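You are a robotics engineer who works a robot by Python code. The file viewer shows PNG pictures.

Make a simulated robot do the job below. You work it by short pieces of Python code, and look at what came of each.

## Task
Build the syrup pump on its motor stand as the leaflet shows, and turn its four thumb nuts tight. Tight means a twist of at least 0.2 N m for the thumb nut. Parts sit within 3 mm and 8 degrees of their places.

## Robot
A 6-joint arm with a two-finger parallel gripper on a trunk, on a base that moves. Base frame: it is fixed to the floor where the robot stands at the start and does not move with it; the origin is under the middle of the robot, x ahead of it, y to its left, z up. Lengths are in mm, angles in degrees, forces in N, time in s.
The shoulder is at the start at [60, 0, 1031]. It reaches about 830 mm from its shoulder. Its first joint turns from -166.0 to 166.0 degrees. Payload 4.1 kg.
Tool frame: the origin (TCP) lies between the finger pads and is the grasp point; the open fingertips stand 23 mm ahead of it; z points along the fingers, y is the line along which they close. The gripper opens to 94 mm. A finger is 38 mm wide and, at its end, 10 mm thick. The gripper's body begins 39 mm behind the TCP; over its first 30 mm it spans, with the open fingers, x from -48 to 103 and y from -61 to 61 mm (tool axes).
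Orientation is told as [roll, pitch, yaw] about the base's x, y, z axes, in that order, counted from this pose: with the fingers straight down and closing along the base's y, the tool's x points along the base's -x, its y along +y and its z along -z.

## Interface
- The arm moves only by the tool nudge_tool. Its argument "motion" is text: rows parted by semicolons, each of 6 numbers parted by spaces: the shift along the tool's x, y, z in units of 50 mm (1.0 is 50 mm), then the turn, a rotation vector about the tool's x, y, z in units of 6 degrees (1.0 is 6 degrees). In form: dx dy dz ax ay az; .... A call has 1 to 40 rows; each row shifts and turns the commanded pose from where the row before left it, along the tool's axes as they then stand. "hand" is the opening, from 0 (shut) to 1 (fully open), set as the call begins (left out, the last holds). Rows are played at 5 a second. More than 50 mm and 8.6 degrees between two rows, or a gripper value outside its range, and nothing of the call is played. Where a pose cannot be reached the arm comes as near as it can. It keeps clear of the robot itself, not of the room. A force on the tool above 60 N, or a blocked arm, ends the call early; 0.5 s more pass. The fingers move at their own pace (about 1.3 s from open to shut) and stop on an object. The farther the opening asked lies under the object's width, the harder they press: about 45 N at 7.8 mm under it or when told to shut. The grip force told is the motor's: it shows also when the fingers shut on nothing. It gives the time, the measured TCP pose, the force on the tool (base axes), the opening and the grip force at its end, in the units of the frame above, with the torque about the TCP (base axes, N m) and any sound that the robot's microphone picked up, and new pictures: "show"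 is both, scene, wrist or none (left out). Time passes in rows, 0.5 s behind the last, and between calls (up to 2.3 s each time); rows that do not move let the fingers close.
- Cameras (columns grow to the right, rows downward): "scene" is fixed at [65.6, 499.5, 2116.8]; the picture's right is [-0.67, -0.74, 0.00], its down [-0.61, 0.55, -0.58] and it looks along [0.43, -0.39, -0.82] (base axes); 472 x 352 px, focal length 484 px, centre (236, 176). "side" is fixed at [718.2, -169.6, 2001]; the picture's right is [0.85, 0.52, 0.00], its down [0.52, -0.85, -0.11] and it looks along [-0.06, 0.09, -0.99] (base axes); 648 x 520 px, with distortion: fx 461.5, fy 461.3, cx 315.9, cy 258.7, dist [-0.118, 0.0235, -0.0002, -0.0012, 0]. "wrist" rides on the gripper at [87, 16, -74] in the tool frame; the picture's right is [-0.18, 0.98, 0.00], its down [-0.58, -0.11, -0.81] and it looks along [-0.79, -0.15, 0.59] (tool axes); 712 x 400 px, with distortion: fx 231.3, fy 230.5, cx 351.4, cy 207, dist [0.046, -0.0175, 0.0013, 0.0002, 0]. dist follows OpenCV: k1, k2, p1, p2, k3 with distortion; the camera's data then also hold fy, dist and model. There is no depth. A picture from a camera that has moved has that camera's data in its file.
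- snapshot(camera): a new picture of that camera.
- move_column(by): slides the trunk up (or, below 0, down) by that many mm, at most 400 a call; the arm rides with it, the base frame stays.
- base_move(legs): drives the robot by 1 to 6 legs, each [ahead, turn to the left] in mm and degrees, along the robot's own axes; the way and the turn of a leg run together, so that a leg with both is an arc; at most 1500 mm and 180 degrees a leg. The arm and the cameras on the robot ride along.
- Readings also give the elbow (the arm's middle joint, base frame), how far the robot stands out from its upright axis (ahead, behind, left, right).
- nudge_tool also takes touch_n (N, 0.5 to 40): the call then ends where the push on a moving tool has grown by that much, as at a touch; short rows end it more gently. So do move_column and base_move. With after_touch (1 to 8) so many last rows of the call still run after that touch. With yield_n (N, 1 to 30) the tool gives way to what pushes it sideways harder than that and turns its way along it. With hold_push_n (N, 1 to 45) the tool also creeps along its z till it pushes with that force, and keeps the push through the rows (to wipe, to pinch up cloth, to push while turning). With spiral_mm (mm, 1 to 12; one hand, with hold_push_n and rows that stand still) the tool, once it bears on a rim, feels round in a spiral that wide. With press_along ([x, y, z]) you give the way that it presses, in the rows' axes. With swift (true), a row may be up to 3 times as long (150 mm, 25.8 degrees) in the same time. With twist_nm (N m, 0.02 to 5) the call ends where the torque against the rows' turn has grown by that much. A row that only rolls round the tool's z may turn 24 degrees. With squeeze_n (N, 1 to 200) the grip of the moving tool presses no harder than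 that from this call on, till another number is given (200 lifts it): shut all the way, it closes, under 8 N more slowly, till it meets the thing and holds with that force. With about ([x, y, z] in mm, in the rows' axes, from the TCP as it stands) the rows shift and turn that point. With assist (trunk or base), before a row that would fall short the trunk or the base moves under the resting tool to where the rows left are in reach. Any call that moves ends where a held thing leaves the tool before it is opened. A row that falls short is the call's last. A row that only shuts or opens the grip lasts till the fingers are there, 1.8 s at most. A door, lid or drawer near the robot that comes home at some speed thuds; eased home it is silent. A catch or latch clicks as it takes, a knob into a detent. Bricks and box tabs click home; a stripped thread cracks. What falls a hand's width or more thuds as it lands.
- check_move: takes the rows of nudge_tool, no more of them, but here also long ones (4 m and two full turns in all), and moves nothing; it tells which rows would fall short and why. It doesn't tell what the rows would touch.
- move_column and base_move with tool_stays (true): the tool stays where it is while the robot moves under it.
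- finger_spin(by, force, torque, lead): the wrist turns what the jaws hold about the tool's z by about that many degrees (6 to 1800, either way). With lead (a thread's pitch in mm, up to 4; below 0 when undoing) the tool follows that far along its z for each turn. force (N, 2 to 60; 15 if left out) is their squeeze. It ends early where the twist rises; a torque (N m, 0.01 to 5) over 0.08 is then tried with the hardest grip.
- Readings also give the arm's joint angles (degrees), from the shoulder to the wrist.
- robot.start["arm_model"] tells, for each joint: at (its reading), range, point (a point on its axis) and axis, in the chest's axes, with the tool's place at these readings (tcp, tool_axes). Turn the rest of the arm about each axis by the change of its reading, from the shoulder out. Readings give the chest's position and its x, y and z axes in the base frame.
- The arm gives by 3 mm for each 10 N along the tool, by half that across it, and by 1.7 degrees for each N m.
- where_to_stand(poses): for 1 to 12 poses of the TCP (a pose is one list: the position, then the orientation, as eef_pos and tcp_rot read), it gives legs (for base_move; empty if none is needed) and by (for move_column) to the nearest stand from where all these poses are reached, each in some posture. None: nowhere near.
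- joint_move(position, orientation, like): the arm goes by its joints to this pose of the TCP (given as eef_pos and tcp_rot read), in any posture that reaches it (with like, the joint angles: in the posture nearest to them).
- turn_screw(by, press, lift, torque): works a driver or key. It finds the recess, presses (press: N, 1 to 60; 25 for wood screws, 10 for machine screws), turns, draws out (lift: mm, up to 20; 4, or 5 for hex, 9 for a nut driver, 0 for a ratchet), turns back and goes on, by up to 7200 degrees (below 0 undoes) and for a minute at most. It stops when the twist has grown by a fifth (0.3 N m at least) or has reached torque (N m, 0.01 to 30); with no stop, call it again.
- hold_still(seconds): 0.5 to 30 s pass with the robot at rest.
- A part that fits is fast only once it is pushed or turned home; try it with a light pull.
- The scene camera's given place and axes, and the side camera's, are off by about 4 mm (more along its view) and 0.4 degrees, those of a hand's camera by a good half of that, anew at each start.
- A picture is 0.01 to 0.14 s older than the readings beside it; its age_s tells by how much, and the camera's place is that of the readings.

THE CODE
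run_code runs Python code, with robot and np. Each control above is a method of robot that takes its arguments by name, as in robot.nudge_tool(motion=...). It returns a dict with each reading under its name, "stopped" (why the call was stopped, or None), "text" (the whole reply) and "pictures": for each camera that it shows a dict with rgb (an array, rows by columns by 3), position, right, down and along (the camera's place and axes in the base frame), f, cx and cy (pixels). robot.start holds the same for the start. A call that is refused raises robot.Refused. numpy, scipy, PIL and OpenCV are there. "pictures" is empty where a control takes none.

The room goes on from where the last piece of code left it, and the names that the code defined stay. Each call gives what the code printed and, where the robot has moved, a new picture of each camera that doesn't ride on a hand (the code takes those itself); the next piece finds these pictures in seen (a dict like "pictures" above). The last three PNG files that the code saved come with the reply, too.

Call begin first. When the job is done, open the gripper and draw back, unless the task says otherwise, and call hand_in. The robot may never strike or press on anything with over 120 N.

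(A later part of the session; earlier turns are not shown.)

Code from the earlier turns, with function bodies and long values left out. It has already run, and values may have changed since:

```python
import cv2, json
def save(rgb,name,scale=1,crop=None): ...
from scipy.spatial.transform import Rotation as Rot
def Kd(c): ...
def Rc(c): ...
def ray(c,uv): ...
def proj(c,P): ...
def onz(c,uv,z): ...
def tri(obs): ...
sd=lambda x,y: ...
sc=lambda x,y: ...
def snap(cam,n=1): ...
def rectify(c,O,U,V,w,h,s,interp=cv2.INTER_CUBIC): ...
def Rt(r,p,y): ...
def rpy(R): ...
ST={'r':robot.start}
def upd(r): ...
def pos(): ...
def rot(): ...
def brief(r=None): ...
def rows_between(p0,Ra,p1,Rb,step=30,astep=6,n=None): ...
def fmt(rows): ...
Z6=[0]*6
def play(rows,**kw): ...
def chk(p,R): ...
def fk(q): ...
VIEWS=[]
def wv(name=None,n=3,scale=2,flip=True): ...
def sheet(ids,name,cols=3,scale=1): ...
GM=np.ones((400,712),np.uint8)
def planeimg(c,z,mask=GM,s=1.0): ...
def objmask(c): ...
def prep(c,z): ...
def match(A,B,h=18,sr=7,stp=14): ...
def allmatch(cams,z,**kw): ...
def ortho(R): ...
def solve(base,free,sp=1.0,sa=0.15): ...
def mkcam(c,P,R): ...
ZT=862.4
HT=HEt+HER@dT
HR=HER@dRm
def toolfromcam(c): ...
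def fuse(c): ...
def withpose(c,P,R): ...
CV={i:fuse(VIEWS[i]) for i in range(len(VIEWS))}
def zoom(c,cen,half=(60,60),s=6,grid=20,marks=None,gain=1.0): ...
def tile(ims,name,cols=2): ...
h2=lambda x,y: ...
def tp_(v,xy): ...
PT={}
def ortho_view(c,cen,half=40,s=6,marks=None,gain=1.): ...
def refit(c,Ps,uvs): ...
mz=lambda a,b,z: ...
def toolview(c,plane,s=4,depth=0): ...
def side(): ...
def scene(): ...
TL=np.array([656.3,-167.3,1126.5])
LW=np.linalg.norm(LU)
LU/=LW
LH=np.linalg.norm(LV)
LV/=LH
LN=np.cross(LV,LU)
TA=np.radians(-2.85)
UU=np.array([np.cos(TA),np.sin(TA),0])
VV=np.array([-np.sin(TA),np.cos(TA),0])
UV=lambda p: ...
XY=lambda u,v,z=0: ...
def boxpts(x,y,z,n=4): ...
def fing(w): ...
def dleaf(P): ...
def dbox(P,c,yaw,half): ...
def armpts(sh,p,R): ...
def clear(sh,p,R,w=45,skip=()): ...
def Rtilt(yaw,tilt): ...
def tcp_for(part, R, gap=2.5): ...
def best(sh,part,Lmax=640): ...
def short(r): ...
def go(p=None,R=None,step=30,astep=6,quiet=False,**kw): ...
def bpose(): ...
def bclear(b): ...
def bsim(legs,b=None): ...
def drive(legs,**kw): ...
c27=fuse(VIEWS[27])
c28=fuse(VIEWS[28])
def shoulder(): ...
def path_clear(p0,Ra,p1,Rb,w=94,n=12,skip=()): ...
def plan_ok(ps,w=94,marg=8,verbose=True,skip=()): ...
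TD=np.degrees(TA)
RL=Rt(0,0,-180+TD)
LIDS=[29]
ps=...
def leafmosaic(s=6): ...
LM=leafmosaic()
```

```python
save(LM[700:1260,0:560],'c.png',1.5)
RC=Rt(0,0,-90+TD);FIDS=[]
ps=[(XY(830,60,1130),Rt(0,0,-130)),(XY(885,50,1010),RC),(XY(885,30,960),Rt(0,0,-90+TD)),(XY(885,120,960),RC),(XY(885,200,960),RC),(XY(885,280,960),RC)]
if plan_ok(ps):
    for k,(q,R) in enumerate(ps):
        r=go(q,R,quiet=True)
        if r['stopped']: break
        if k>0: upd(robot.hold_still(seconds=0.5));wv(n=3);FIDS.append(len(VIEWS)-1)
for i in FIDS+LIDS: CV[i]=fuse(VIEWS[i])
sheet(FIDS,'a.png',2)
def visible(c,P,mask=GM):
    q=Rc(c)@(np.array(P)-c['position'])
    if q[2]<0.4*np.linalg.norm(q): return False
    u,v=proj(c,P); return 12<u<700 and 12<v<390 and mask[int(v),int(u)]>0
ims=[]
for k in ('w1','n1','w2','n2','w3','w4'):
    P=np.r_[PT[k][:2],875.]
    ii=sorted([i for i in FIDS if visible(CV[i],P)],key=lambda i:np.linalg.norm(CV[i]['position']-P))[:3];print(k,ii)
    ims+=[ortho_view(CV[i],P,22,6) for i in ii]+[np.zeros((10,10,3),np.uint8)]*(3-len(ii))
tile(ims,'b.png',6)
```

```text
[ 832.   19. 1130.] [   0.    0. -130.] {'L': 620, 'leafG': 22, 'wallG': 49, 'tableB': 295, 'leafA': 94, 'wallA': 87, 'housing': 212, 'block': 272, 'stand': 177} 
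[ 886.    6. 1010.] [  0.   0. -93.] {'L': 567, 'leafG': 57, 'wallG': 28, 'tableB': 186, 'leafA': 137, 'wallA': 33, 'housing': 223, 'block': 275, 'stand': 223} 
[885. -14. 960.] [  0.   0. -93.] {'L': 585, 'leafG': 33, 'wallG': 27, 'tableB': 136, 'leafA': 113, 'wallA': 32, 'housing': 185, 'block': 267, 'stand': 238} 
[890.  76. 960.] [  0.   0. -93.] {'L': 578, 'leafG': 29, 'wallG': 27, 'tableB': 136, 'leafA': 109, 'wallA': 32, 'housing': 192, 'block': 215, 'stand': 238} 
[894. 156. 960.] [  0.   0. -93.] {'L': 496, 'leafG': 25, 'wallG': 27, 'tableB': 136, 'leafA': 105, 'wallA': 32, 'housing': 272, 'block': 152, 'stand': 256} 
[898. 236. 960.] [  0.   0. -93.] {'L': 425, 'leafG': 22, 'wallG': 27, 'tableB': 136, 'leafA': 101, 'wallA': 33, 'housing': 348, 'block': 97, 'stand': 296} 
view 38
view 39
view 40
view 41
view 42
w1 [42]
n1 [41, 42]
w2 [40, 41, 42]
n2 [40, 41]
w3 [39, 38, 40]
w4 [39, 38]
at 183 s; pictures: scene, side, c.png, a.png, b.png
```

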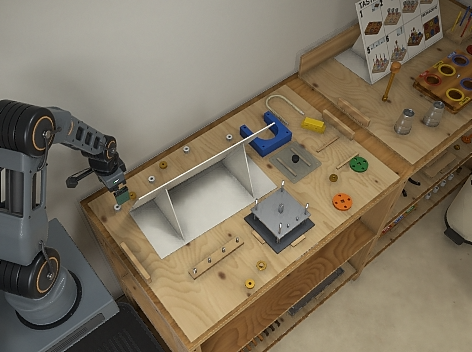

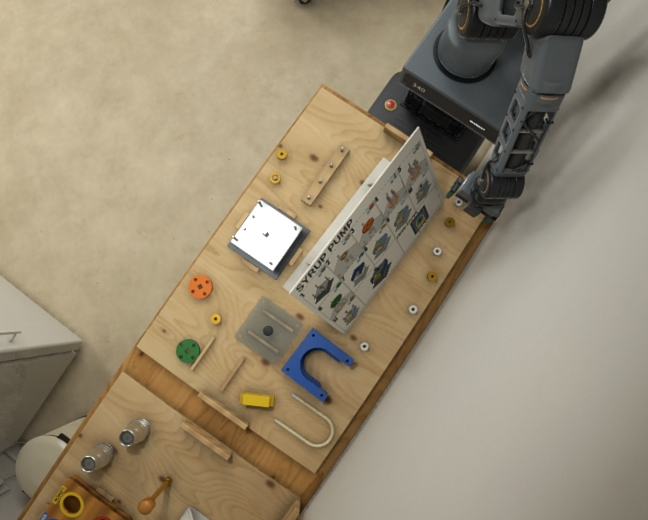

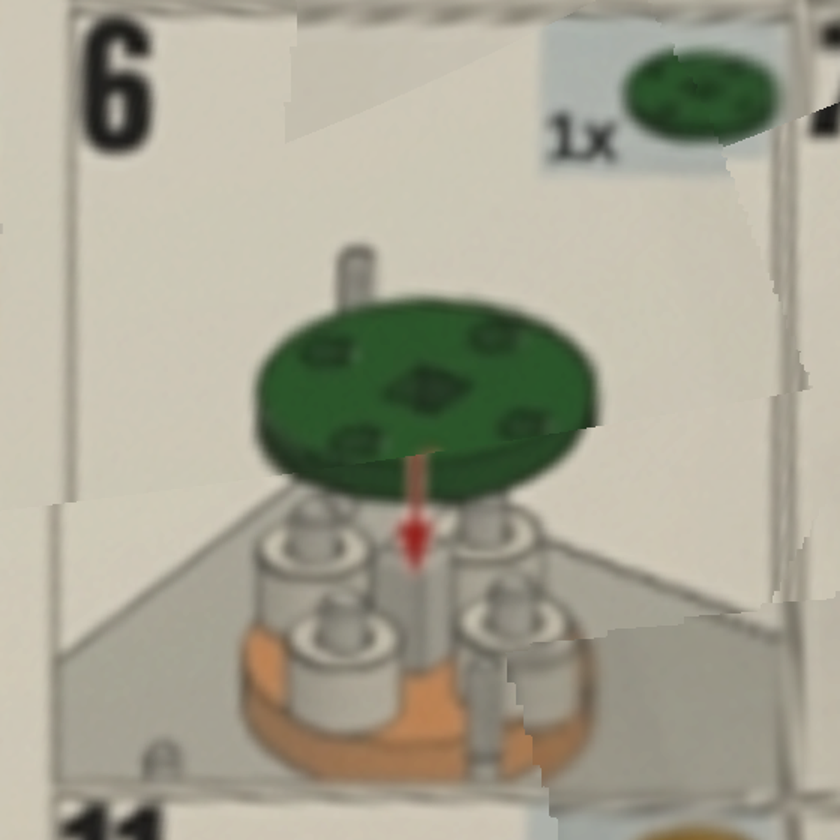

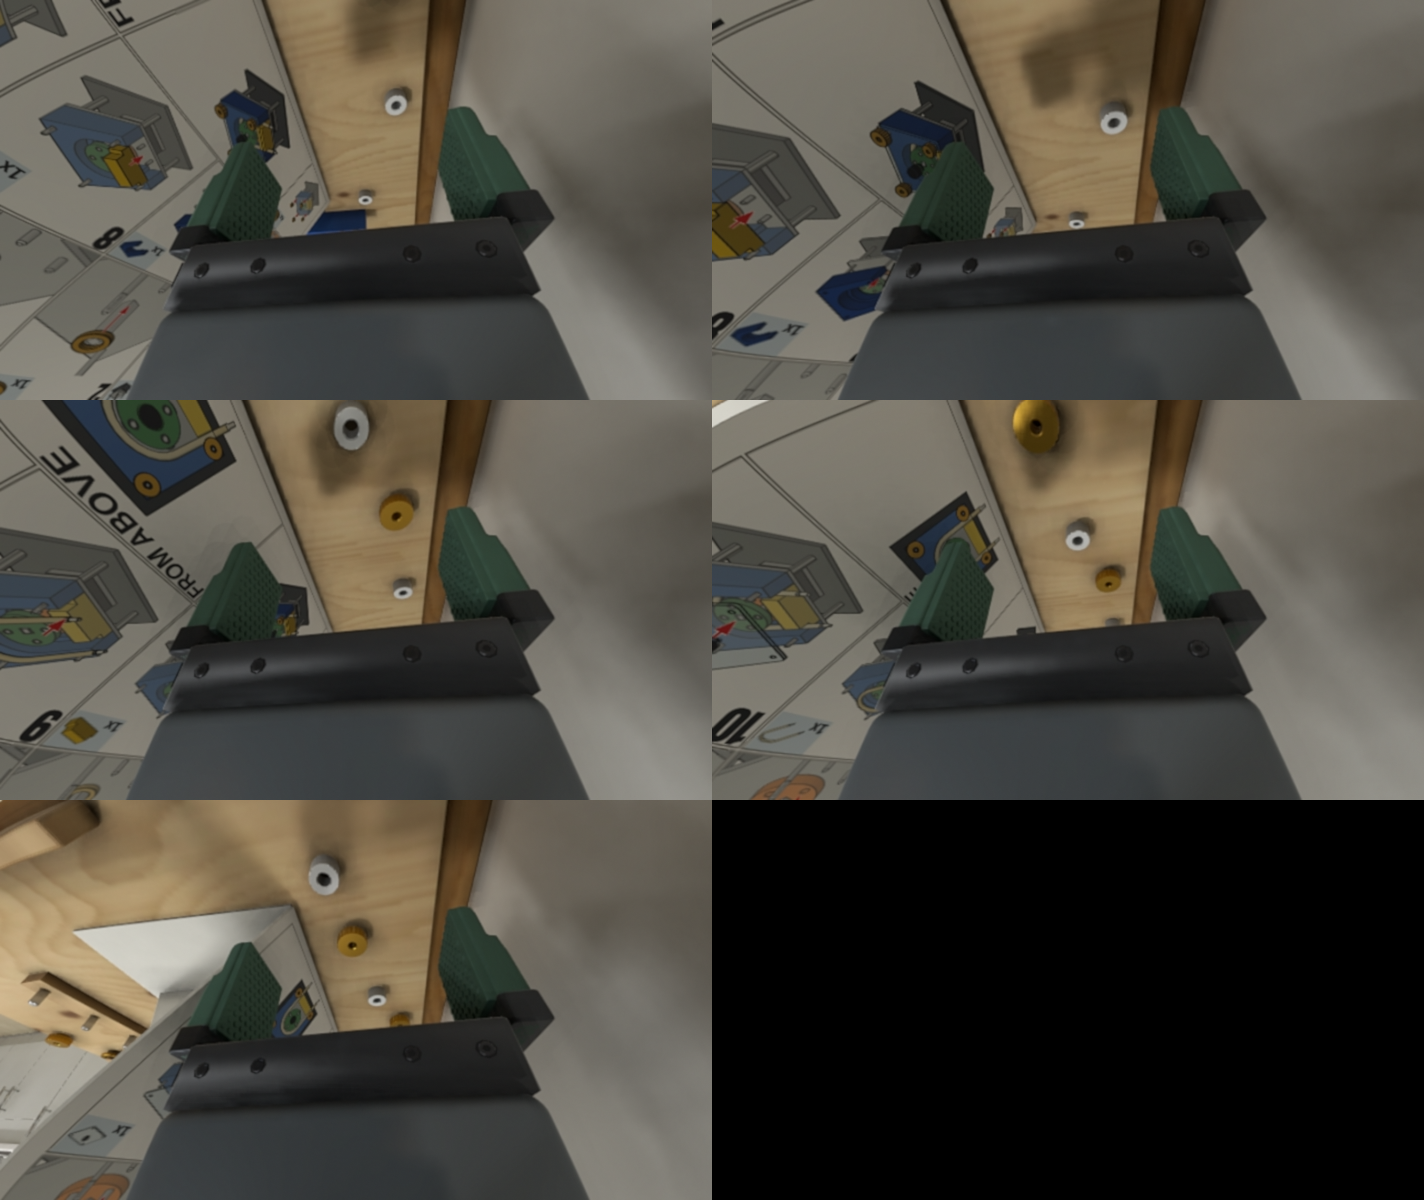

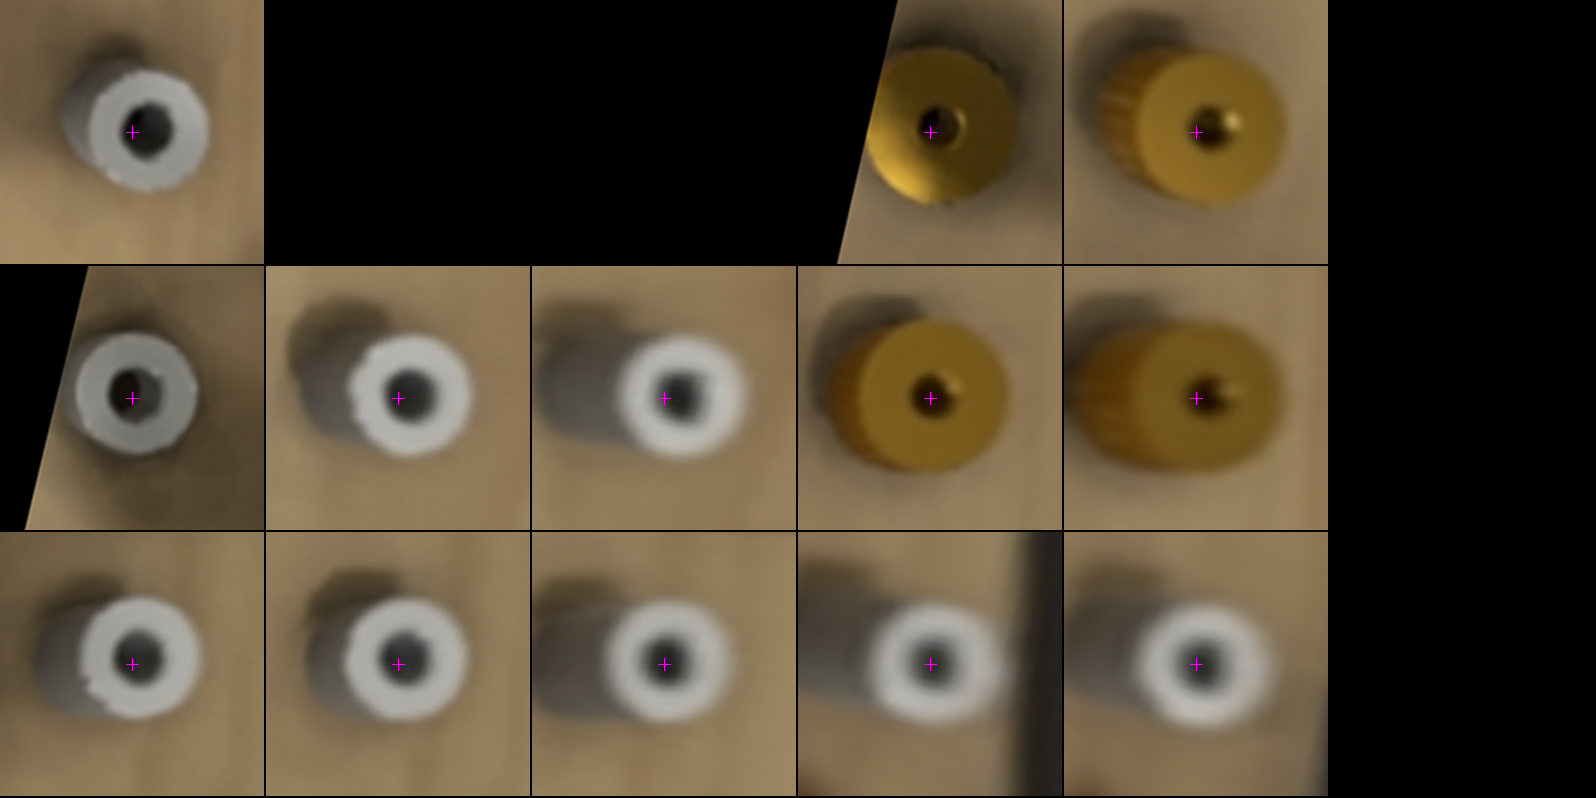

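```python
CMD={'p':pos(),'R':rot(),'n':1}
LOG=[]
def resync(): CMD.update(p=pos(),R=rot(),n=1)
def absorb(gain=None):
    CMD['n']+=1; g=gain if gain is not None else max(1/CMD['n'],0.2)
    CMD['p']=CMD['p']+g*(pos()-CMD['p']); CMD['R']=CMD['R']@Rot.from_rotvec(g*Rot.from_matrix(CMD['R'].T@rot()).as_rotvec()).as_matrix()
def go(p=None,R=None,step=30,astep=6,quiet=False,learn=True,tail=1,**kw):
    p=CMD['p'] if p is None else np.array(p,float); R=CMD['R'] if R is None else R
    r=play(rows_between(CMD['p'],CMD['R'],p,R,step,astep)+[Z6]*tail,**kw)
    if r['stopped'] or short(r): resync()
    else:
        CMD.update(p=p.copy(),R=R.copy()); LOG.append((p.copy(),pos()-p,np.degrees(Rot.from_matrix(rot()@R.T).as_rotvec())))
        if learn and np.linalg.norm(r['wrist_force'])<4: absorb()
    if not quiet or r['stopped'] or short(r): brief(r)
    return r
def hand(w,n=1,quiet=False,**kw):
    r=play([Z6]*n,hand=float(np.clip(w/94.,0,1)),**kw)
    if not quiet: brief(r)
    return r
def route(ps,w=94,marg=8,verbose=False,skip=(),**kw):
    assert plan_ok(ps,w,marg,verbose,skip),'plan not clear'
    for q,R in ps:
        r=go(q,R,quiet=True,**kw)
        assert not r['stopped'] and not short(r)
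    return r
def look(n=3):
    upd(robot.hold_still(seconds=0.5)); c=snap('wrist',n); c['tp']=pos(); c['tR']=rot(); c['base']=ST['r']['robot x, y, heading'];c['cp']=CMD['p'].copy();c['cR']=CMD['R'].copy();c['w']=ST['r']['gripper_width']
    VIEWS.append(c); i=len(VIEWS)-1; CV[i]=fuse(c); CV[i]['id']=i; return CV[i]
FAR={'w1':(882,250.2),'n1':(887.8,193.8),'w2':(897.3,113),'n2':(918.3,52.5),'w3':(918,-43),'w4':(862,-182)}
hand(36)
p=np.r_[FAR['w1'],ZT+26]+2*UU
route([(p+[0,0,22],RC)],w=36,verbose=True)
print(clear(shoulder(),p,RC,36))
c=look(); save(zoom(c,(356,130),(200,125),3),'a.png')
```

```text
t 183.9 pos [897.5, 236.0, 960.2] rot [0.1, 0.1, -92.9] F [0.5, 0.8, 0.9] M [0.0, 0.01, -0.01] w 35.4 g 0.1 | stop: None ['mean force: [0.0, 0.1, -0.02]', "joints allow a turn about the tool's z of: [130.0, -200.0]"]
[884. 250. 910.] [  0.   0. -93.] {'L': 361, 'leafG': 10, 'wallG': 40, 'tableB': 87, 'leafA': 65, 'wallA': 34, 'housing': 420, 'block': 91, 'stand': 346} 
{'L': np.float64(355.5070168820659), 'leafG': np.float64(-0.24332823693193273), 'wallG': np.float64(53.531209230847594), 'tableB': np.float64(65.0), 'leafA': np.float64(54.57958142493139), 'wallA': np.float64(47.53120923084771), 'housing': np.float64(422.2457554672027), 'block': np.float64(82.18524800774965), 'stand': np.float64(346.17320365138255)}
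at 185 s; pictures: scene, side, a.png
```

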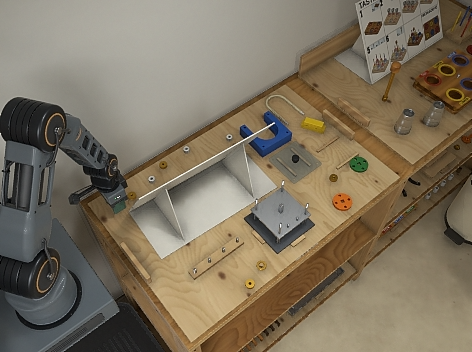

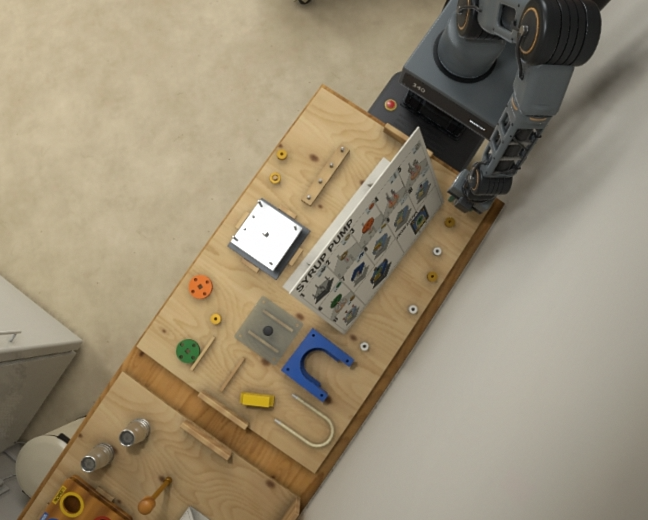

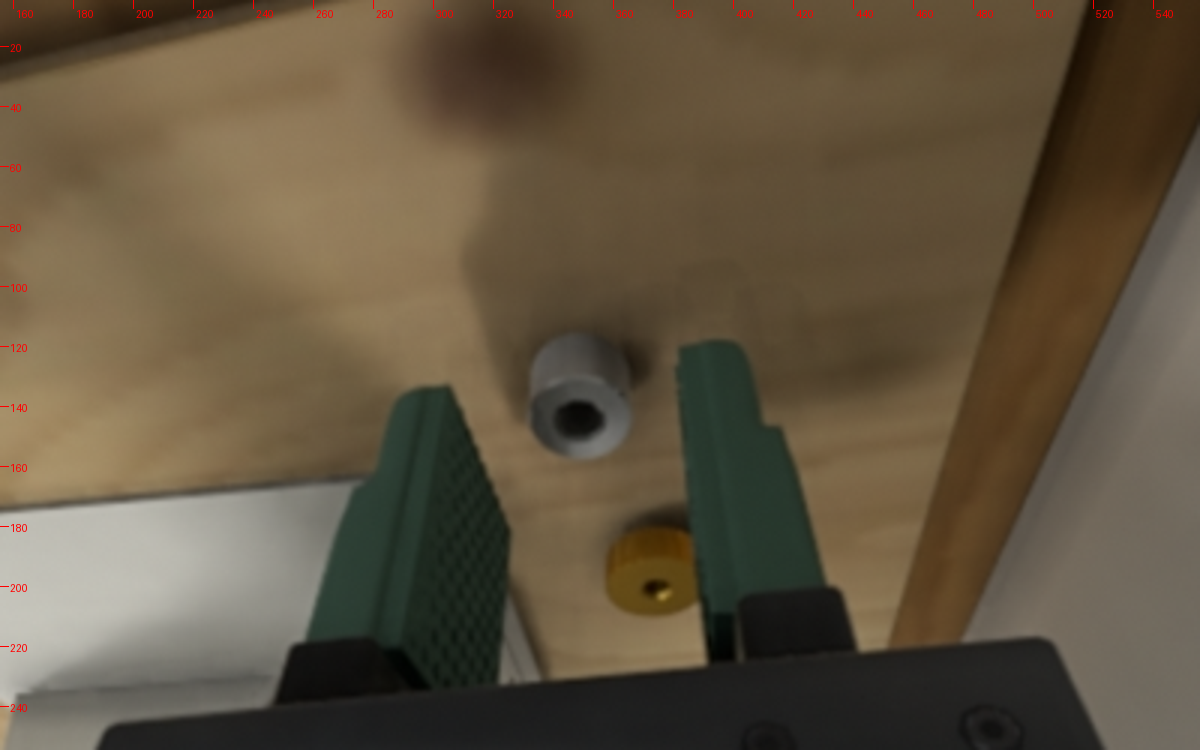

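```python
def tcam(c): return mkcam(c,HT,HR)   # camera in the tool frame
def fmarks(w):
    return [proj(tcam(c),np.array([(19,s*w/2,-30),(19,s*w/2,23),(-19,s*w/2,23),(-19,s*w/2,-10)])) for s in (-1,1)]
def circ(cen,r,n=40,R=np.eye(3)):
    a=np.linspace(0,2*np.pi,n+1);return np.array(cen)+np.c_[r*np.cos(a),r*np.sin(a),0*a]@R.T
z1=zoom(c,(356,160),(110,80),6,marks=fmarks(35.4)+[proj(c,circ(np.r_[FAR['w1'],875.4],10)),proj(c,circ(np.r_[FAR['w1'],ZT],10))])
p=np.r_[FAR['w1'],ZT+26.5]+1.5*UU+8*VV
print(clear(shoulder(),p,RC,31))
hand(31); go(p+[0,0,20],RC,quiet=True); r=go(p,RC,touch_n=4)
if not r['stopped']:
    hand(0,n=3,squeeze_n=20); go(p+[0,0,40],RC)
c=look(); tile([z1,zoom(c,(356,160),(110,80),6,marks=fmarks(20))],'a.png',1)
```

```text
{'L': np.float64(348.56461055368715), 'leafG': np.float64(5.1837124592043935), 'wallG': np.float64(54.031209230847594), 'tableB': np.float64(65.5), 'leafA': np.float64(55.899392686081185), 'wallA': np.float64(48.03120923084771), 'housing': np.float64(430.2250092759165), 'block': np.float64(79.89585380067477), 'stand': np.float64(351.76371832445506)}
t 186.3 pos [882.6, 251.3, 908.8] rot [-0.4, -0.3, -93.1] F [0.3, -0.1, -0.3] M [-0.04, -0.01, -0.03] w 31.3 g 0.2 | stop: None ['mean force: [-0.15, -0.06, -0.1]', "joints allow a turn about the tool's z of: [130.0, -210.0]"]
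t 188.1 pos [884.3, 259.1, 887.5] rot [-0.1, 0.1, -93.2] F [-0.5, 0.3, -0.2] M [0.0, -0.02, -0.02] w 31.3 g 0.2 | stop: None ["joints allow a turn about the tool's z of: [140.0, -210.0]"]
t 189.7 pos [884.3, 258.4, 887.8] rot [-0.1, 0.1, -93.1] F [-0.8, 0.0, 0.1] M [0.0, 0.01, -0.03] w 19.5 g 17.2 | stop: None ['mean force: [0.08, 0.06, 0.13]', "joints allow a turn about the tool's z of: [140.0, -210.0]"]
t 190.8 pos [884.7, 257.1, 928.6] rot [-0.1, 0.1, -93.1] F [-0.4, 0.0, 0.1] M [-0.01, 0.01, 0.0] w 19.5 g 17.5 | stop: None ["joints allow a turn about the tool's z of: [130.0, -210.0]"]
at 191 s; pictures: scene, side, a.png
```

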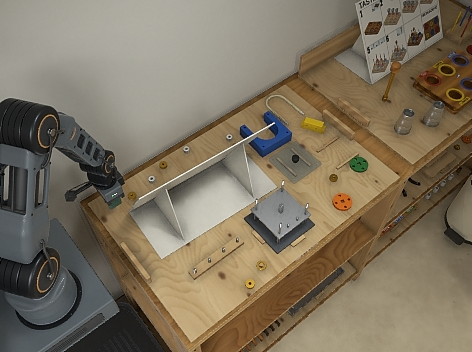

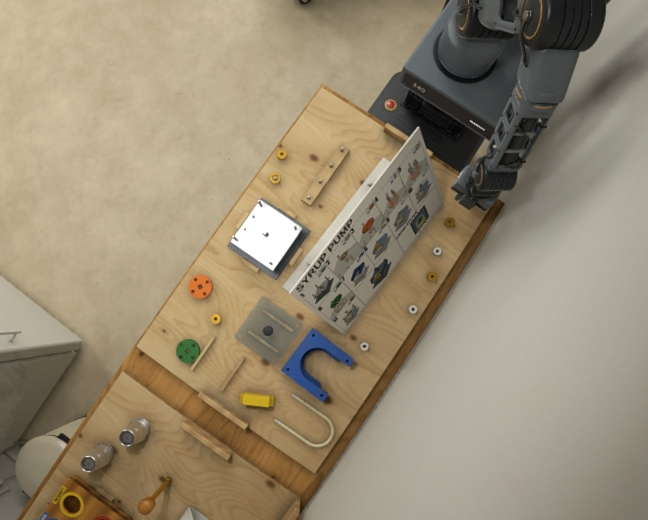

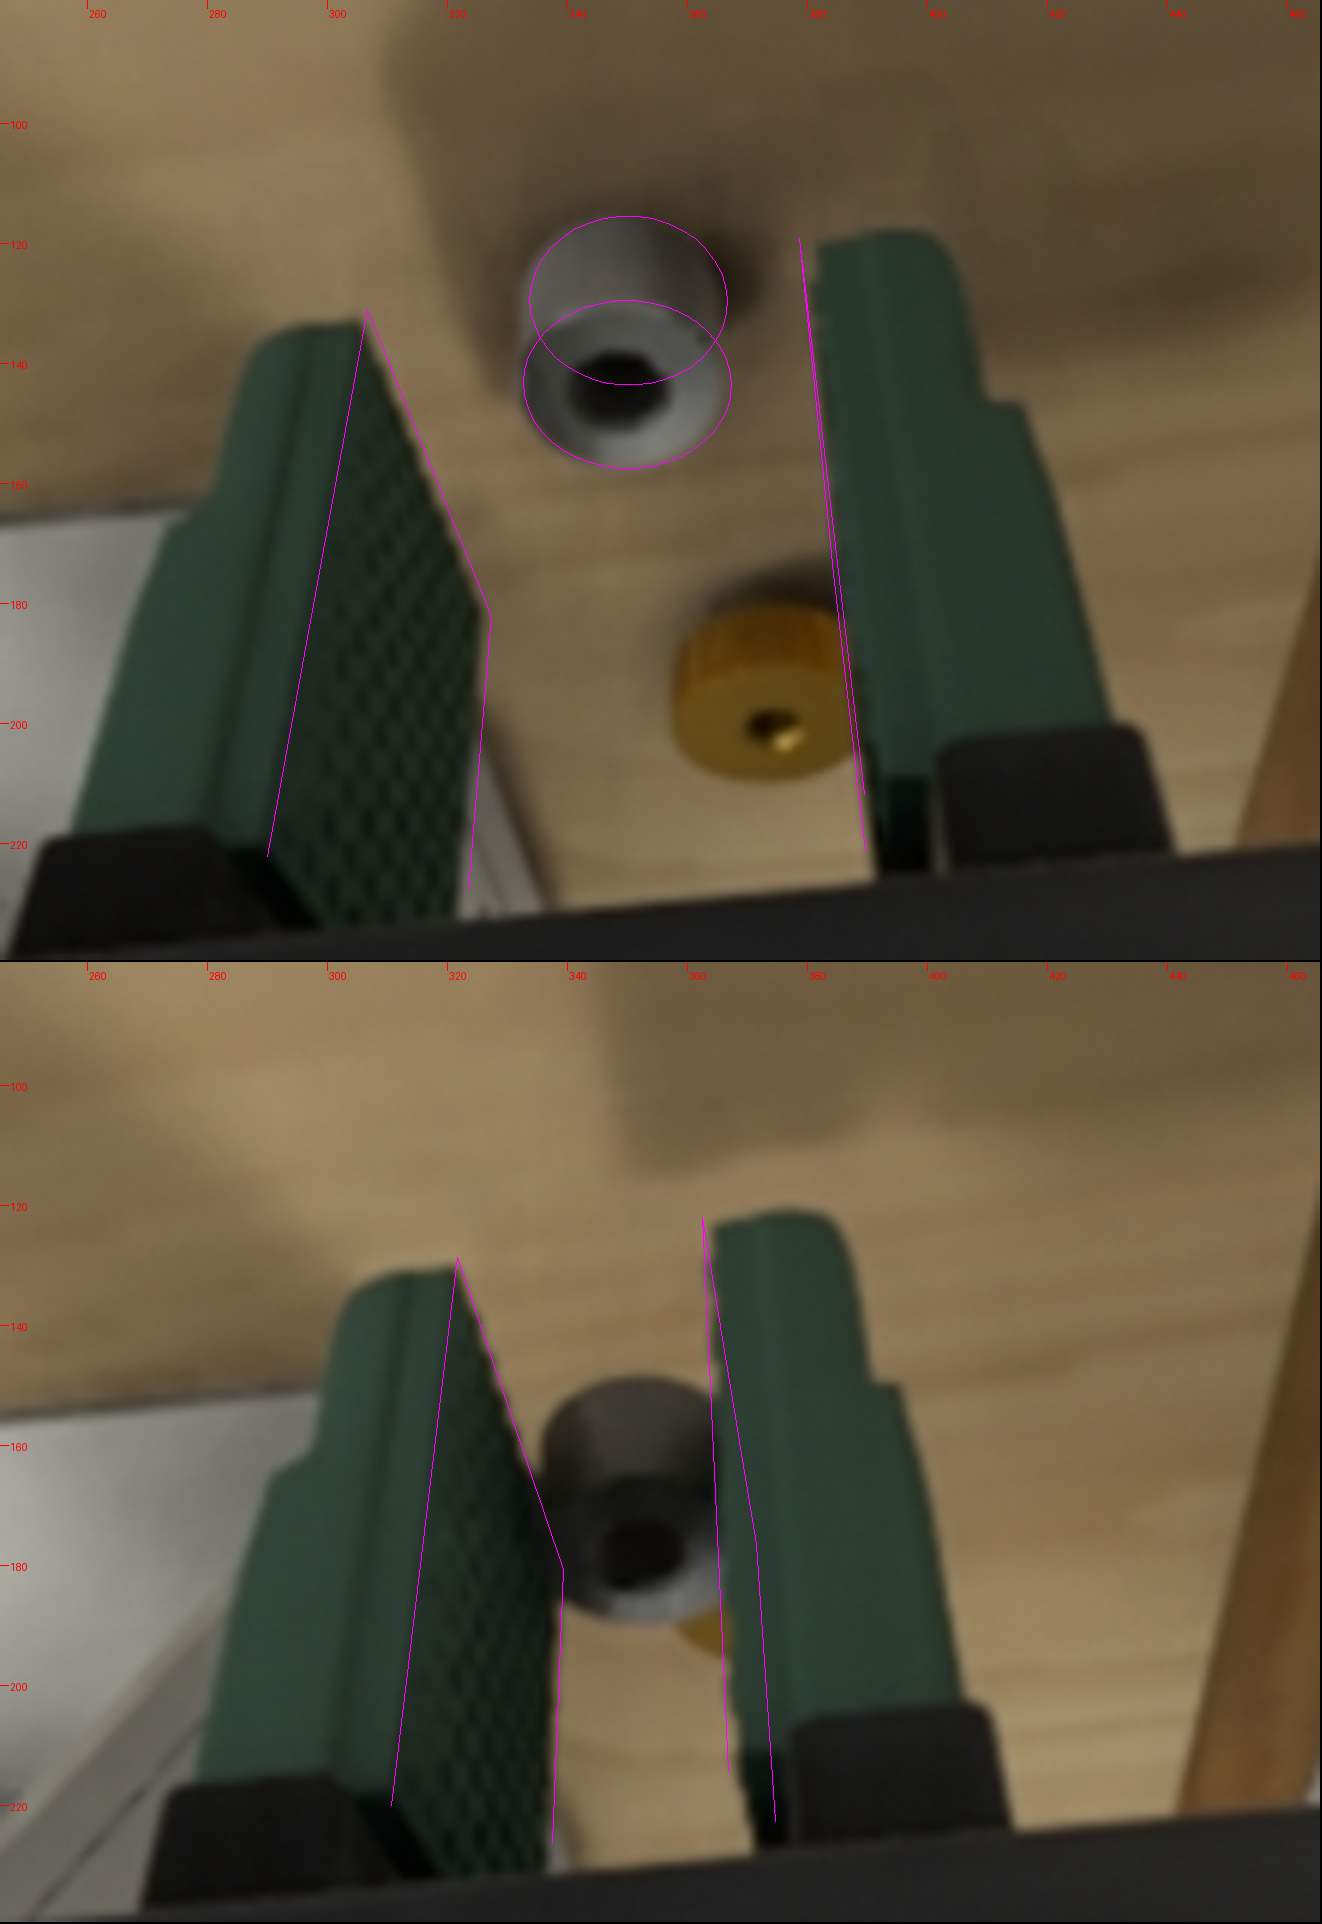

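```python
def setdown(p,R,w,above=6,up=40,touch=3):
    # p: TCP at which the part should just stand
    go(p+[0,0,above],R,quiet=True)
    r=go(p-[0,0,4],R,touch_n=touch,step=1.5,quiet=True)
    assert r['stopped'],'no touch'
    hand(w,n=2,quiet=True); go(CMD['p']+[0,0,up],quiet=True)
def ferry(spot,Rp,rel,w,yaw=-125):
    # rel: TCP minus the part's foot, for the hand's pose Rp at the pick
    Z=Rot.from_euler('z',yaw-rpy(Rp)[2],degrees=True).as_matrix();Rd=Z@Rp;pd=XY(*spot,ZT)+Z@rel
    u,v=UV(CMD['p'])
    route([(XY(min(u,875),max(v,60),1060),RC),(XY(840,220,1200),RC),(XY(680,200,1215),Rt(0,0,-100)),(np.r_[pd[:2],1200],Rd),(pd+[0,0,40],Rd)],w=w)
    setdown(pd,Rd,w)
    return look()
def back(v=250,w=36):
    route([(np.r_[CMD['p'][:2],1200],Rt(0,0,-120)),(XY(680,200,1215),Rt(0,0,-100)),(XY(840,220,1200),RC),(XY(885,v,1000),RC)],w=w)
c=ferry((445,205),RC,p-np.r_[FAR['w1'],ZT],40)
save(c['rgb'],'a.png',1.5)
print(np.array([np.r_[l[0],l[1],l[2]] for l in LOG]))
```

```text
t 203.6 pos [461.2, 186.8, 887.4] rot [0.0, -0.2, -125.0] F [-0.3, -1.2, 1.0] M [0.04, 0.02, 0.01] w 19.5 g 17.3 | stop: stopped in row 7: the force on the tool changed by as much as was asked; the commanded pose now lies on the row's line, as far along as the tool got ["joints allow a turn about the tool's z of: [170.0, -170.0]", "stopped in row 7: the force on the tool changed by as much as was asked; the commanded pose now lies on the row's line, as far along as the tool got"]
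[[ 884.    250.1   910.4    -1.6     1.4    -1.6    -0.28    0.42   -0.25]
 [ 883.9   258.12  908.9     1.5     1.98   -0.2     0.1    -0.1     0.45]
 [ 883.9   258.12  888.9     0.4     0.98   -1.4     0.11    0.09   -0.35]
 [ 883.9   258.12  928.9     0.8    -1.02   -0.3     0.11    0.09   -0.25]
 [ 884.01  257.86 1060.      1.39   -0.66   -0.8     0.11    0.09   -0.25]
 [ 849.9   177.96 1200.     -1.9    -3.66    0.3     0.11    0.09   -0.25]
 [ 689.1   165.94 1215.     -0.8    -2.34   -1.7    -0.41   -0.03    0.3 ]
 [ 460.46  188.31 1200.      0.44    0.49    0.6     0.13   -0.34    0.3 ]
 [ 460.46  188.31  928.9    -0.06    0.79    0.2    -0.16    0.11    0.  ]
 [ 460.46  188.31  894.9    -0.66   -0.11   -0.2    -0.16    0.11    0.  ]
 [ 461.2   186.8   927.4     0.      1.8     1.6     0.      0.      0.  ]]
at 206 s; pictures: scene, side, a.png
```

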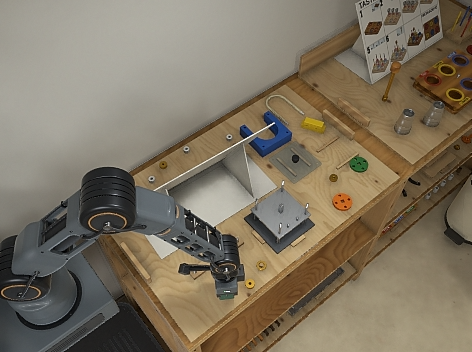

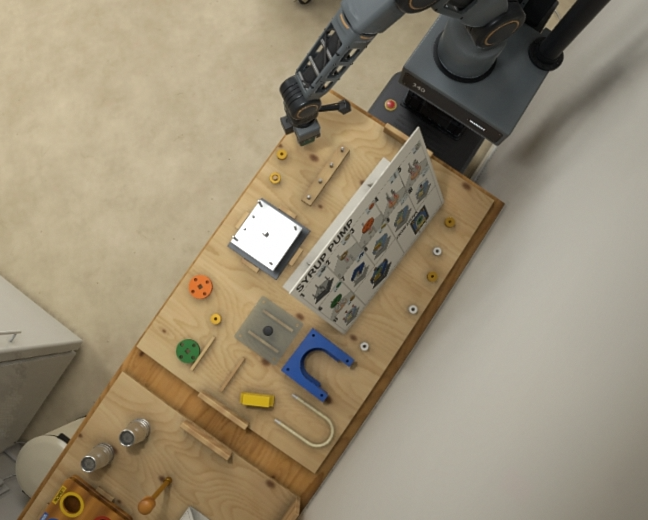

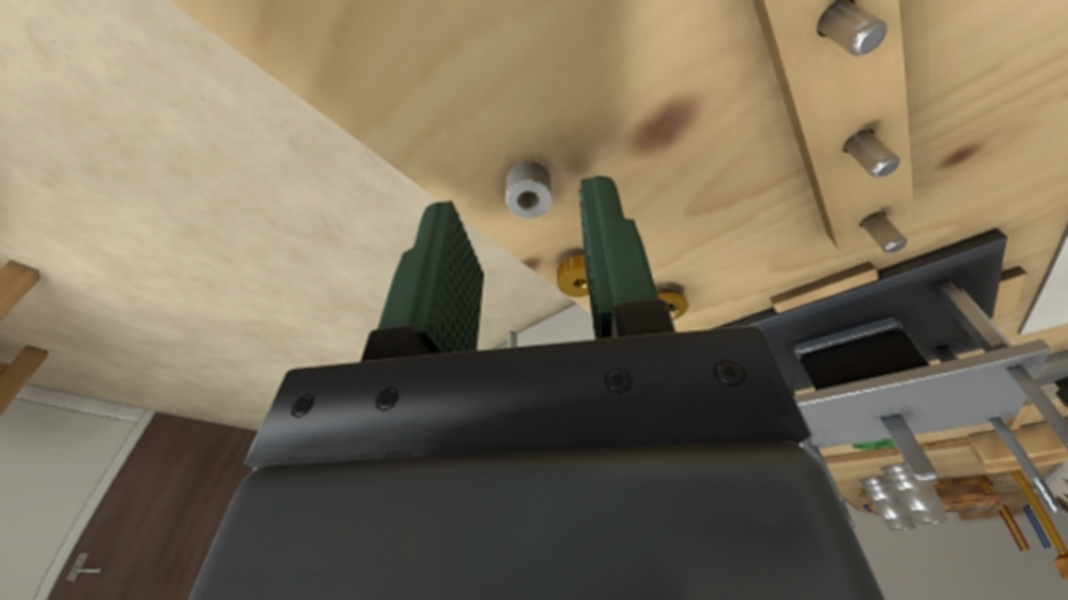

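```python
def pickfar(k,w,R=None,off=(0,0,0),marg=5):
    R=RC if R is None else R
    foot=np.r_[FAR[k],ZT]; p=foot+np.array([0,0,3.])-23*R[:,2]+off
    hand(w,quiet=True)
    route([(p+[0,0,22],R)],w=w,marg=marg,verbose=True)
    print(k,{a:int(b) for a,b in clear(shoulder(),p,R,w).items()})
    c=look(); rr=13 if k[0]=='n' else 10
    z=zoom(c,(356,150),(80,70),4,marks=[proj(c,circ(foot+[0,0,12.5],rr))])
    r=go(p,R,touch_n=4,quiet=True); assert not r['stopped']
    r=hand(0,n=3,squeeze_n=20); assert abs(r['gripper_width']-2*rr)<3
    go(p+[0,0,40],R,quiet=True)
    return p-foot,z
back(240,36)
rel,z1=pickfar('n1',36,off=1.5*UU)
c=ferry((500,230),RC,rel,42); z2=zoom(c,(356,150),(80,70),4)
back(170,36)
rel,z3=pickfar('w2',34)
c=ferry((445,260),RC,rel,38); z4=zoom(c,(356,150),(80,70),4)
tile([z1,z2,z3,z4],'a.png')
```

```text
[889. 194. 910.] [  0.   0. -93.] {'L': 400, 'leafG': 18, 'wallG': 40, 'tableB': 87, 'leafA': 73, 'wallA': 34, 'housing': 368, 'block': 124, 'stand': 313} 
n1 {'L': 405, 'leafG': 8, 'wallG': 45, 'tableB': 65, 'leafA': 62, 'wallA': 39, 'housing': 366, 'block': 117, 'stand': 313}
t 219.1 pos [888.1, 195.0, 887.4] rot [0.0, -0.1, -92.9] F [0.5, 0.2, -0.4] M [-0.01, 0.02, 0.03] w 24.9 g 17.3 | stop: None ['mean force: [0.2, 0.04, -0.05]', "joints allow a turn about the tool's z of: [140.0, -200.0]"]
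t 231.7 pos [512.6, 204.1, 887.4] rot [-0.1, 0.2, -125.1] F [-0.1, 0.3, -0.7] M [0.0, -0.04, -0.04] w 24.9 g 17.1 | stop: stopped in row 6: the force on the tool changed by as much as was asked; the commanded pose now lies on the row's line, as far along as the tool got ["joints allow a turn about the tool's z of: [160.0, -180.0]", "stopped in row 6: the force on the tool changed by as much as was asked; the commanded pose now lies on the row's line, as far along as the tool got"]
[897. 113. 910.] [  0.   0. -93.] {'L': 476, 'leafG': 33, 'wallG': 33, 'tableB': 87, 'leafA': 87, 'wallA': 27, 'housing': 290, 'block': 176, 'stand': 280} 
w2 {'L': 480, 'leafG': 25, 'wallG': 33, 'tableB': 65, 'leafA': 76, 'wallA': 27, 'housing': 287, 'block': 168, 'stand': 280}
t 248.4 pos [896.5, 112.8, 888.3] rot [0.1, 0.1, -92.6] F [-1.2, 0.1, 0.3] M [0.01, -0.01, 0.05] w 19.0 g 17.2 | stop: None ['mean force: [-0.02, 0.02, -0.11]', "joints allow a turn about the tool's z of: [140.0, -200.0]"]
t 261.9 pos [456.2, 236.7, 887.7] rot [0.0, 0.1, -124.8] F [0.2, 0.1, 0.0] M [-0.01, 0.03, 0.01] w 19.0 g 16.9 | stop: stopped in row 6: the force on the tool changed by as much as was asked; the commanded pose now lies on the row's line, as far along as the tool got ["joints allow a turn about the tool's z of: [170.0, -170.0]", "stopped in row 6: the force on the tool changed by as much as was asked; the commanded pose now lies on the row's line, as far along as the tool got"]
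at 264 s; pictures: scene, side, a.png
```

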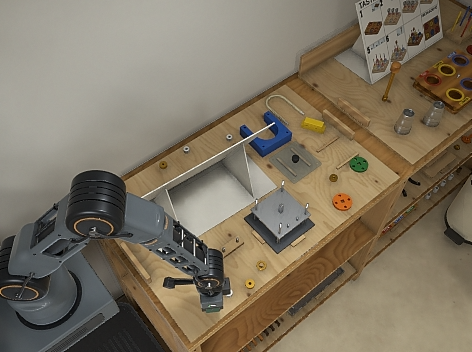

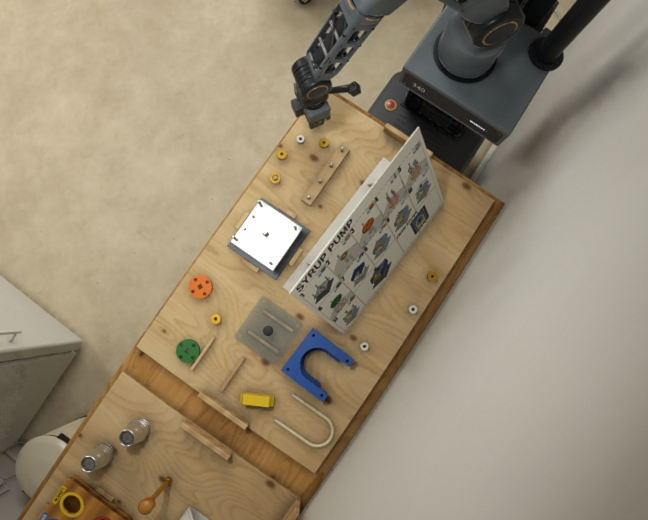

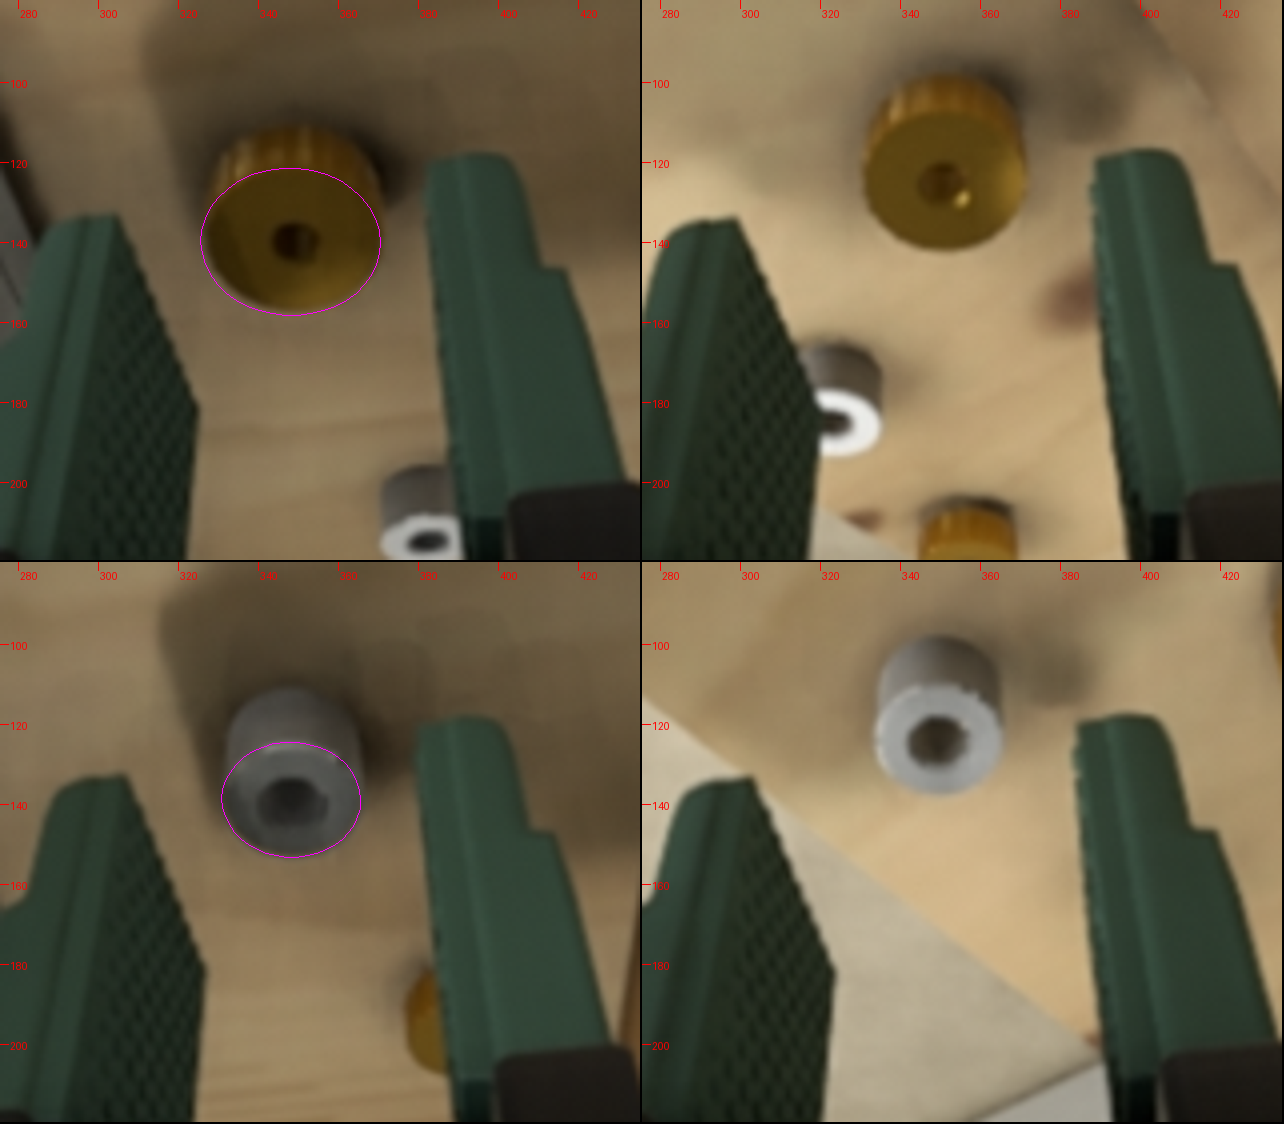

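```python
RW=Rot.from_rotvec(-np.radians(5)*VV).as_matrix()@RC; print(RW[:,2]@UU)
back(110,38)
rel,z1=pickfar('n2',38,RW,off=np.array([0,0,1.5])-1*UU,marg=9)
c=look(); z2=zoom(c,(356,150),(80,70),4)
c=ferry((500,285),RC,np.array([0,0,27.]),42); z3=zoom(c,(356,150),(80,70),4)
tile([z1,z2,z3],'a.png')
```

```text
0.08715574274765817
[915.  53. 912.] [  5.   0. -93.] {'L': 531, 'leafG': 54, 'wallG': 16, 'tableB': 84, 'leafA': 100, 'wallA': 21, 'housing': 232, 'block': 221, 'stand': 265} 
n2 {'L': 534, 'leafG': 49, 'wallG': 16, 'tableB': 62, 'leafA': 89, 'wallA': 21, 'housing': 229, 'block': 215, 'stand': 273}
t 278.3 pos [915.7, 50.6, 890.0] rot [5.2, -0.1, -93.0] F [-0.2, 0.3, -0.3] M [0.01, -0.02, 0.01] w 25.6 g 16.8 | stop: None ['mean force: [-0.13, -0.09, 0.16]', "joints allow a turn about the tool's z of: [150.0, -190.0]"]
t 291.6 pos [513.5, 261.3, 890.6] rot [0.1, -0.1, -125.1] F [0.0, -0.7, 0.4] M [-0.01, -0.02, 0.05] w 25.2 g 17.8 | stop: stopped in row 6: the force on the tool changed by as much as was asked; the commanded pose now lies on the row's line, as far along as the tool got ["joints allow a turn about the tool's z of: [170.0, -170.0]", "stopped in row 6: the force on the tool changed by as much as was asked; the commanded pose now lies on the row's line, as far along as the tool got"]
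at 294 s; pictures: scene, side, a.png
```

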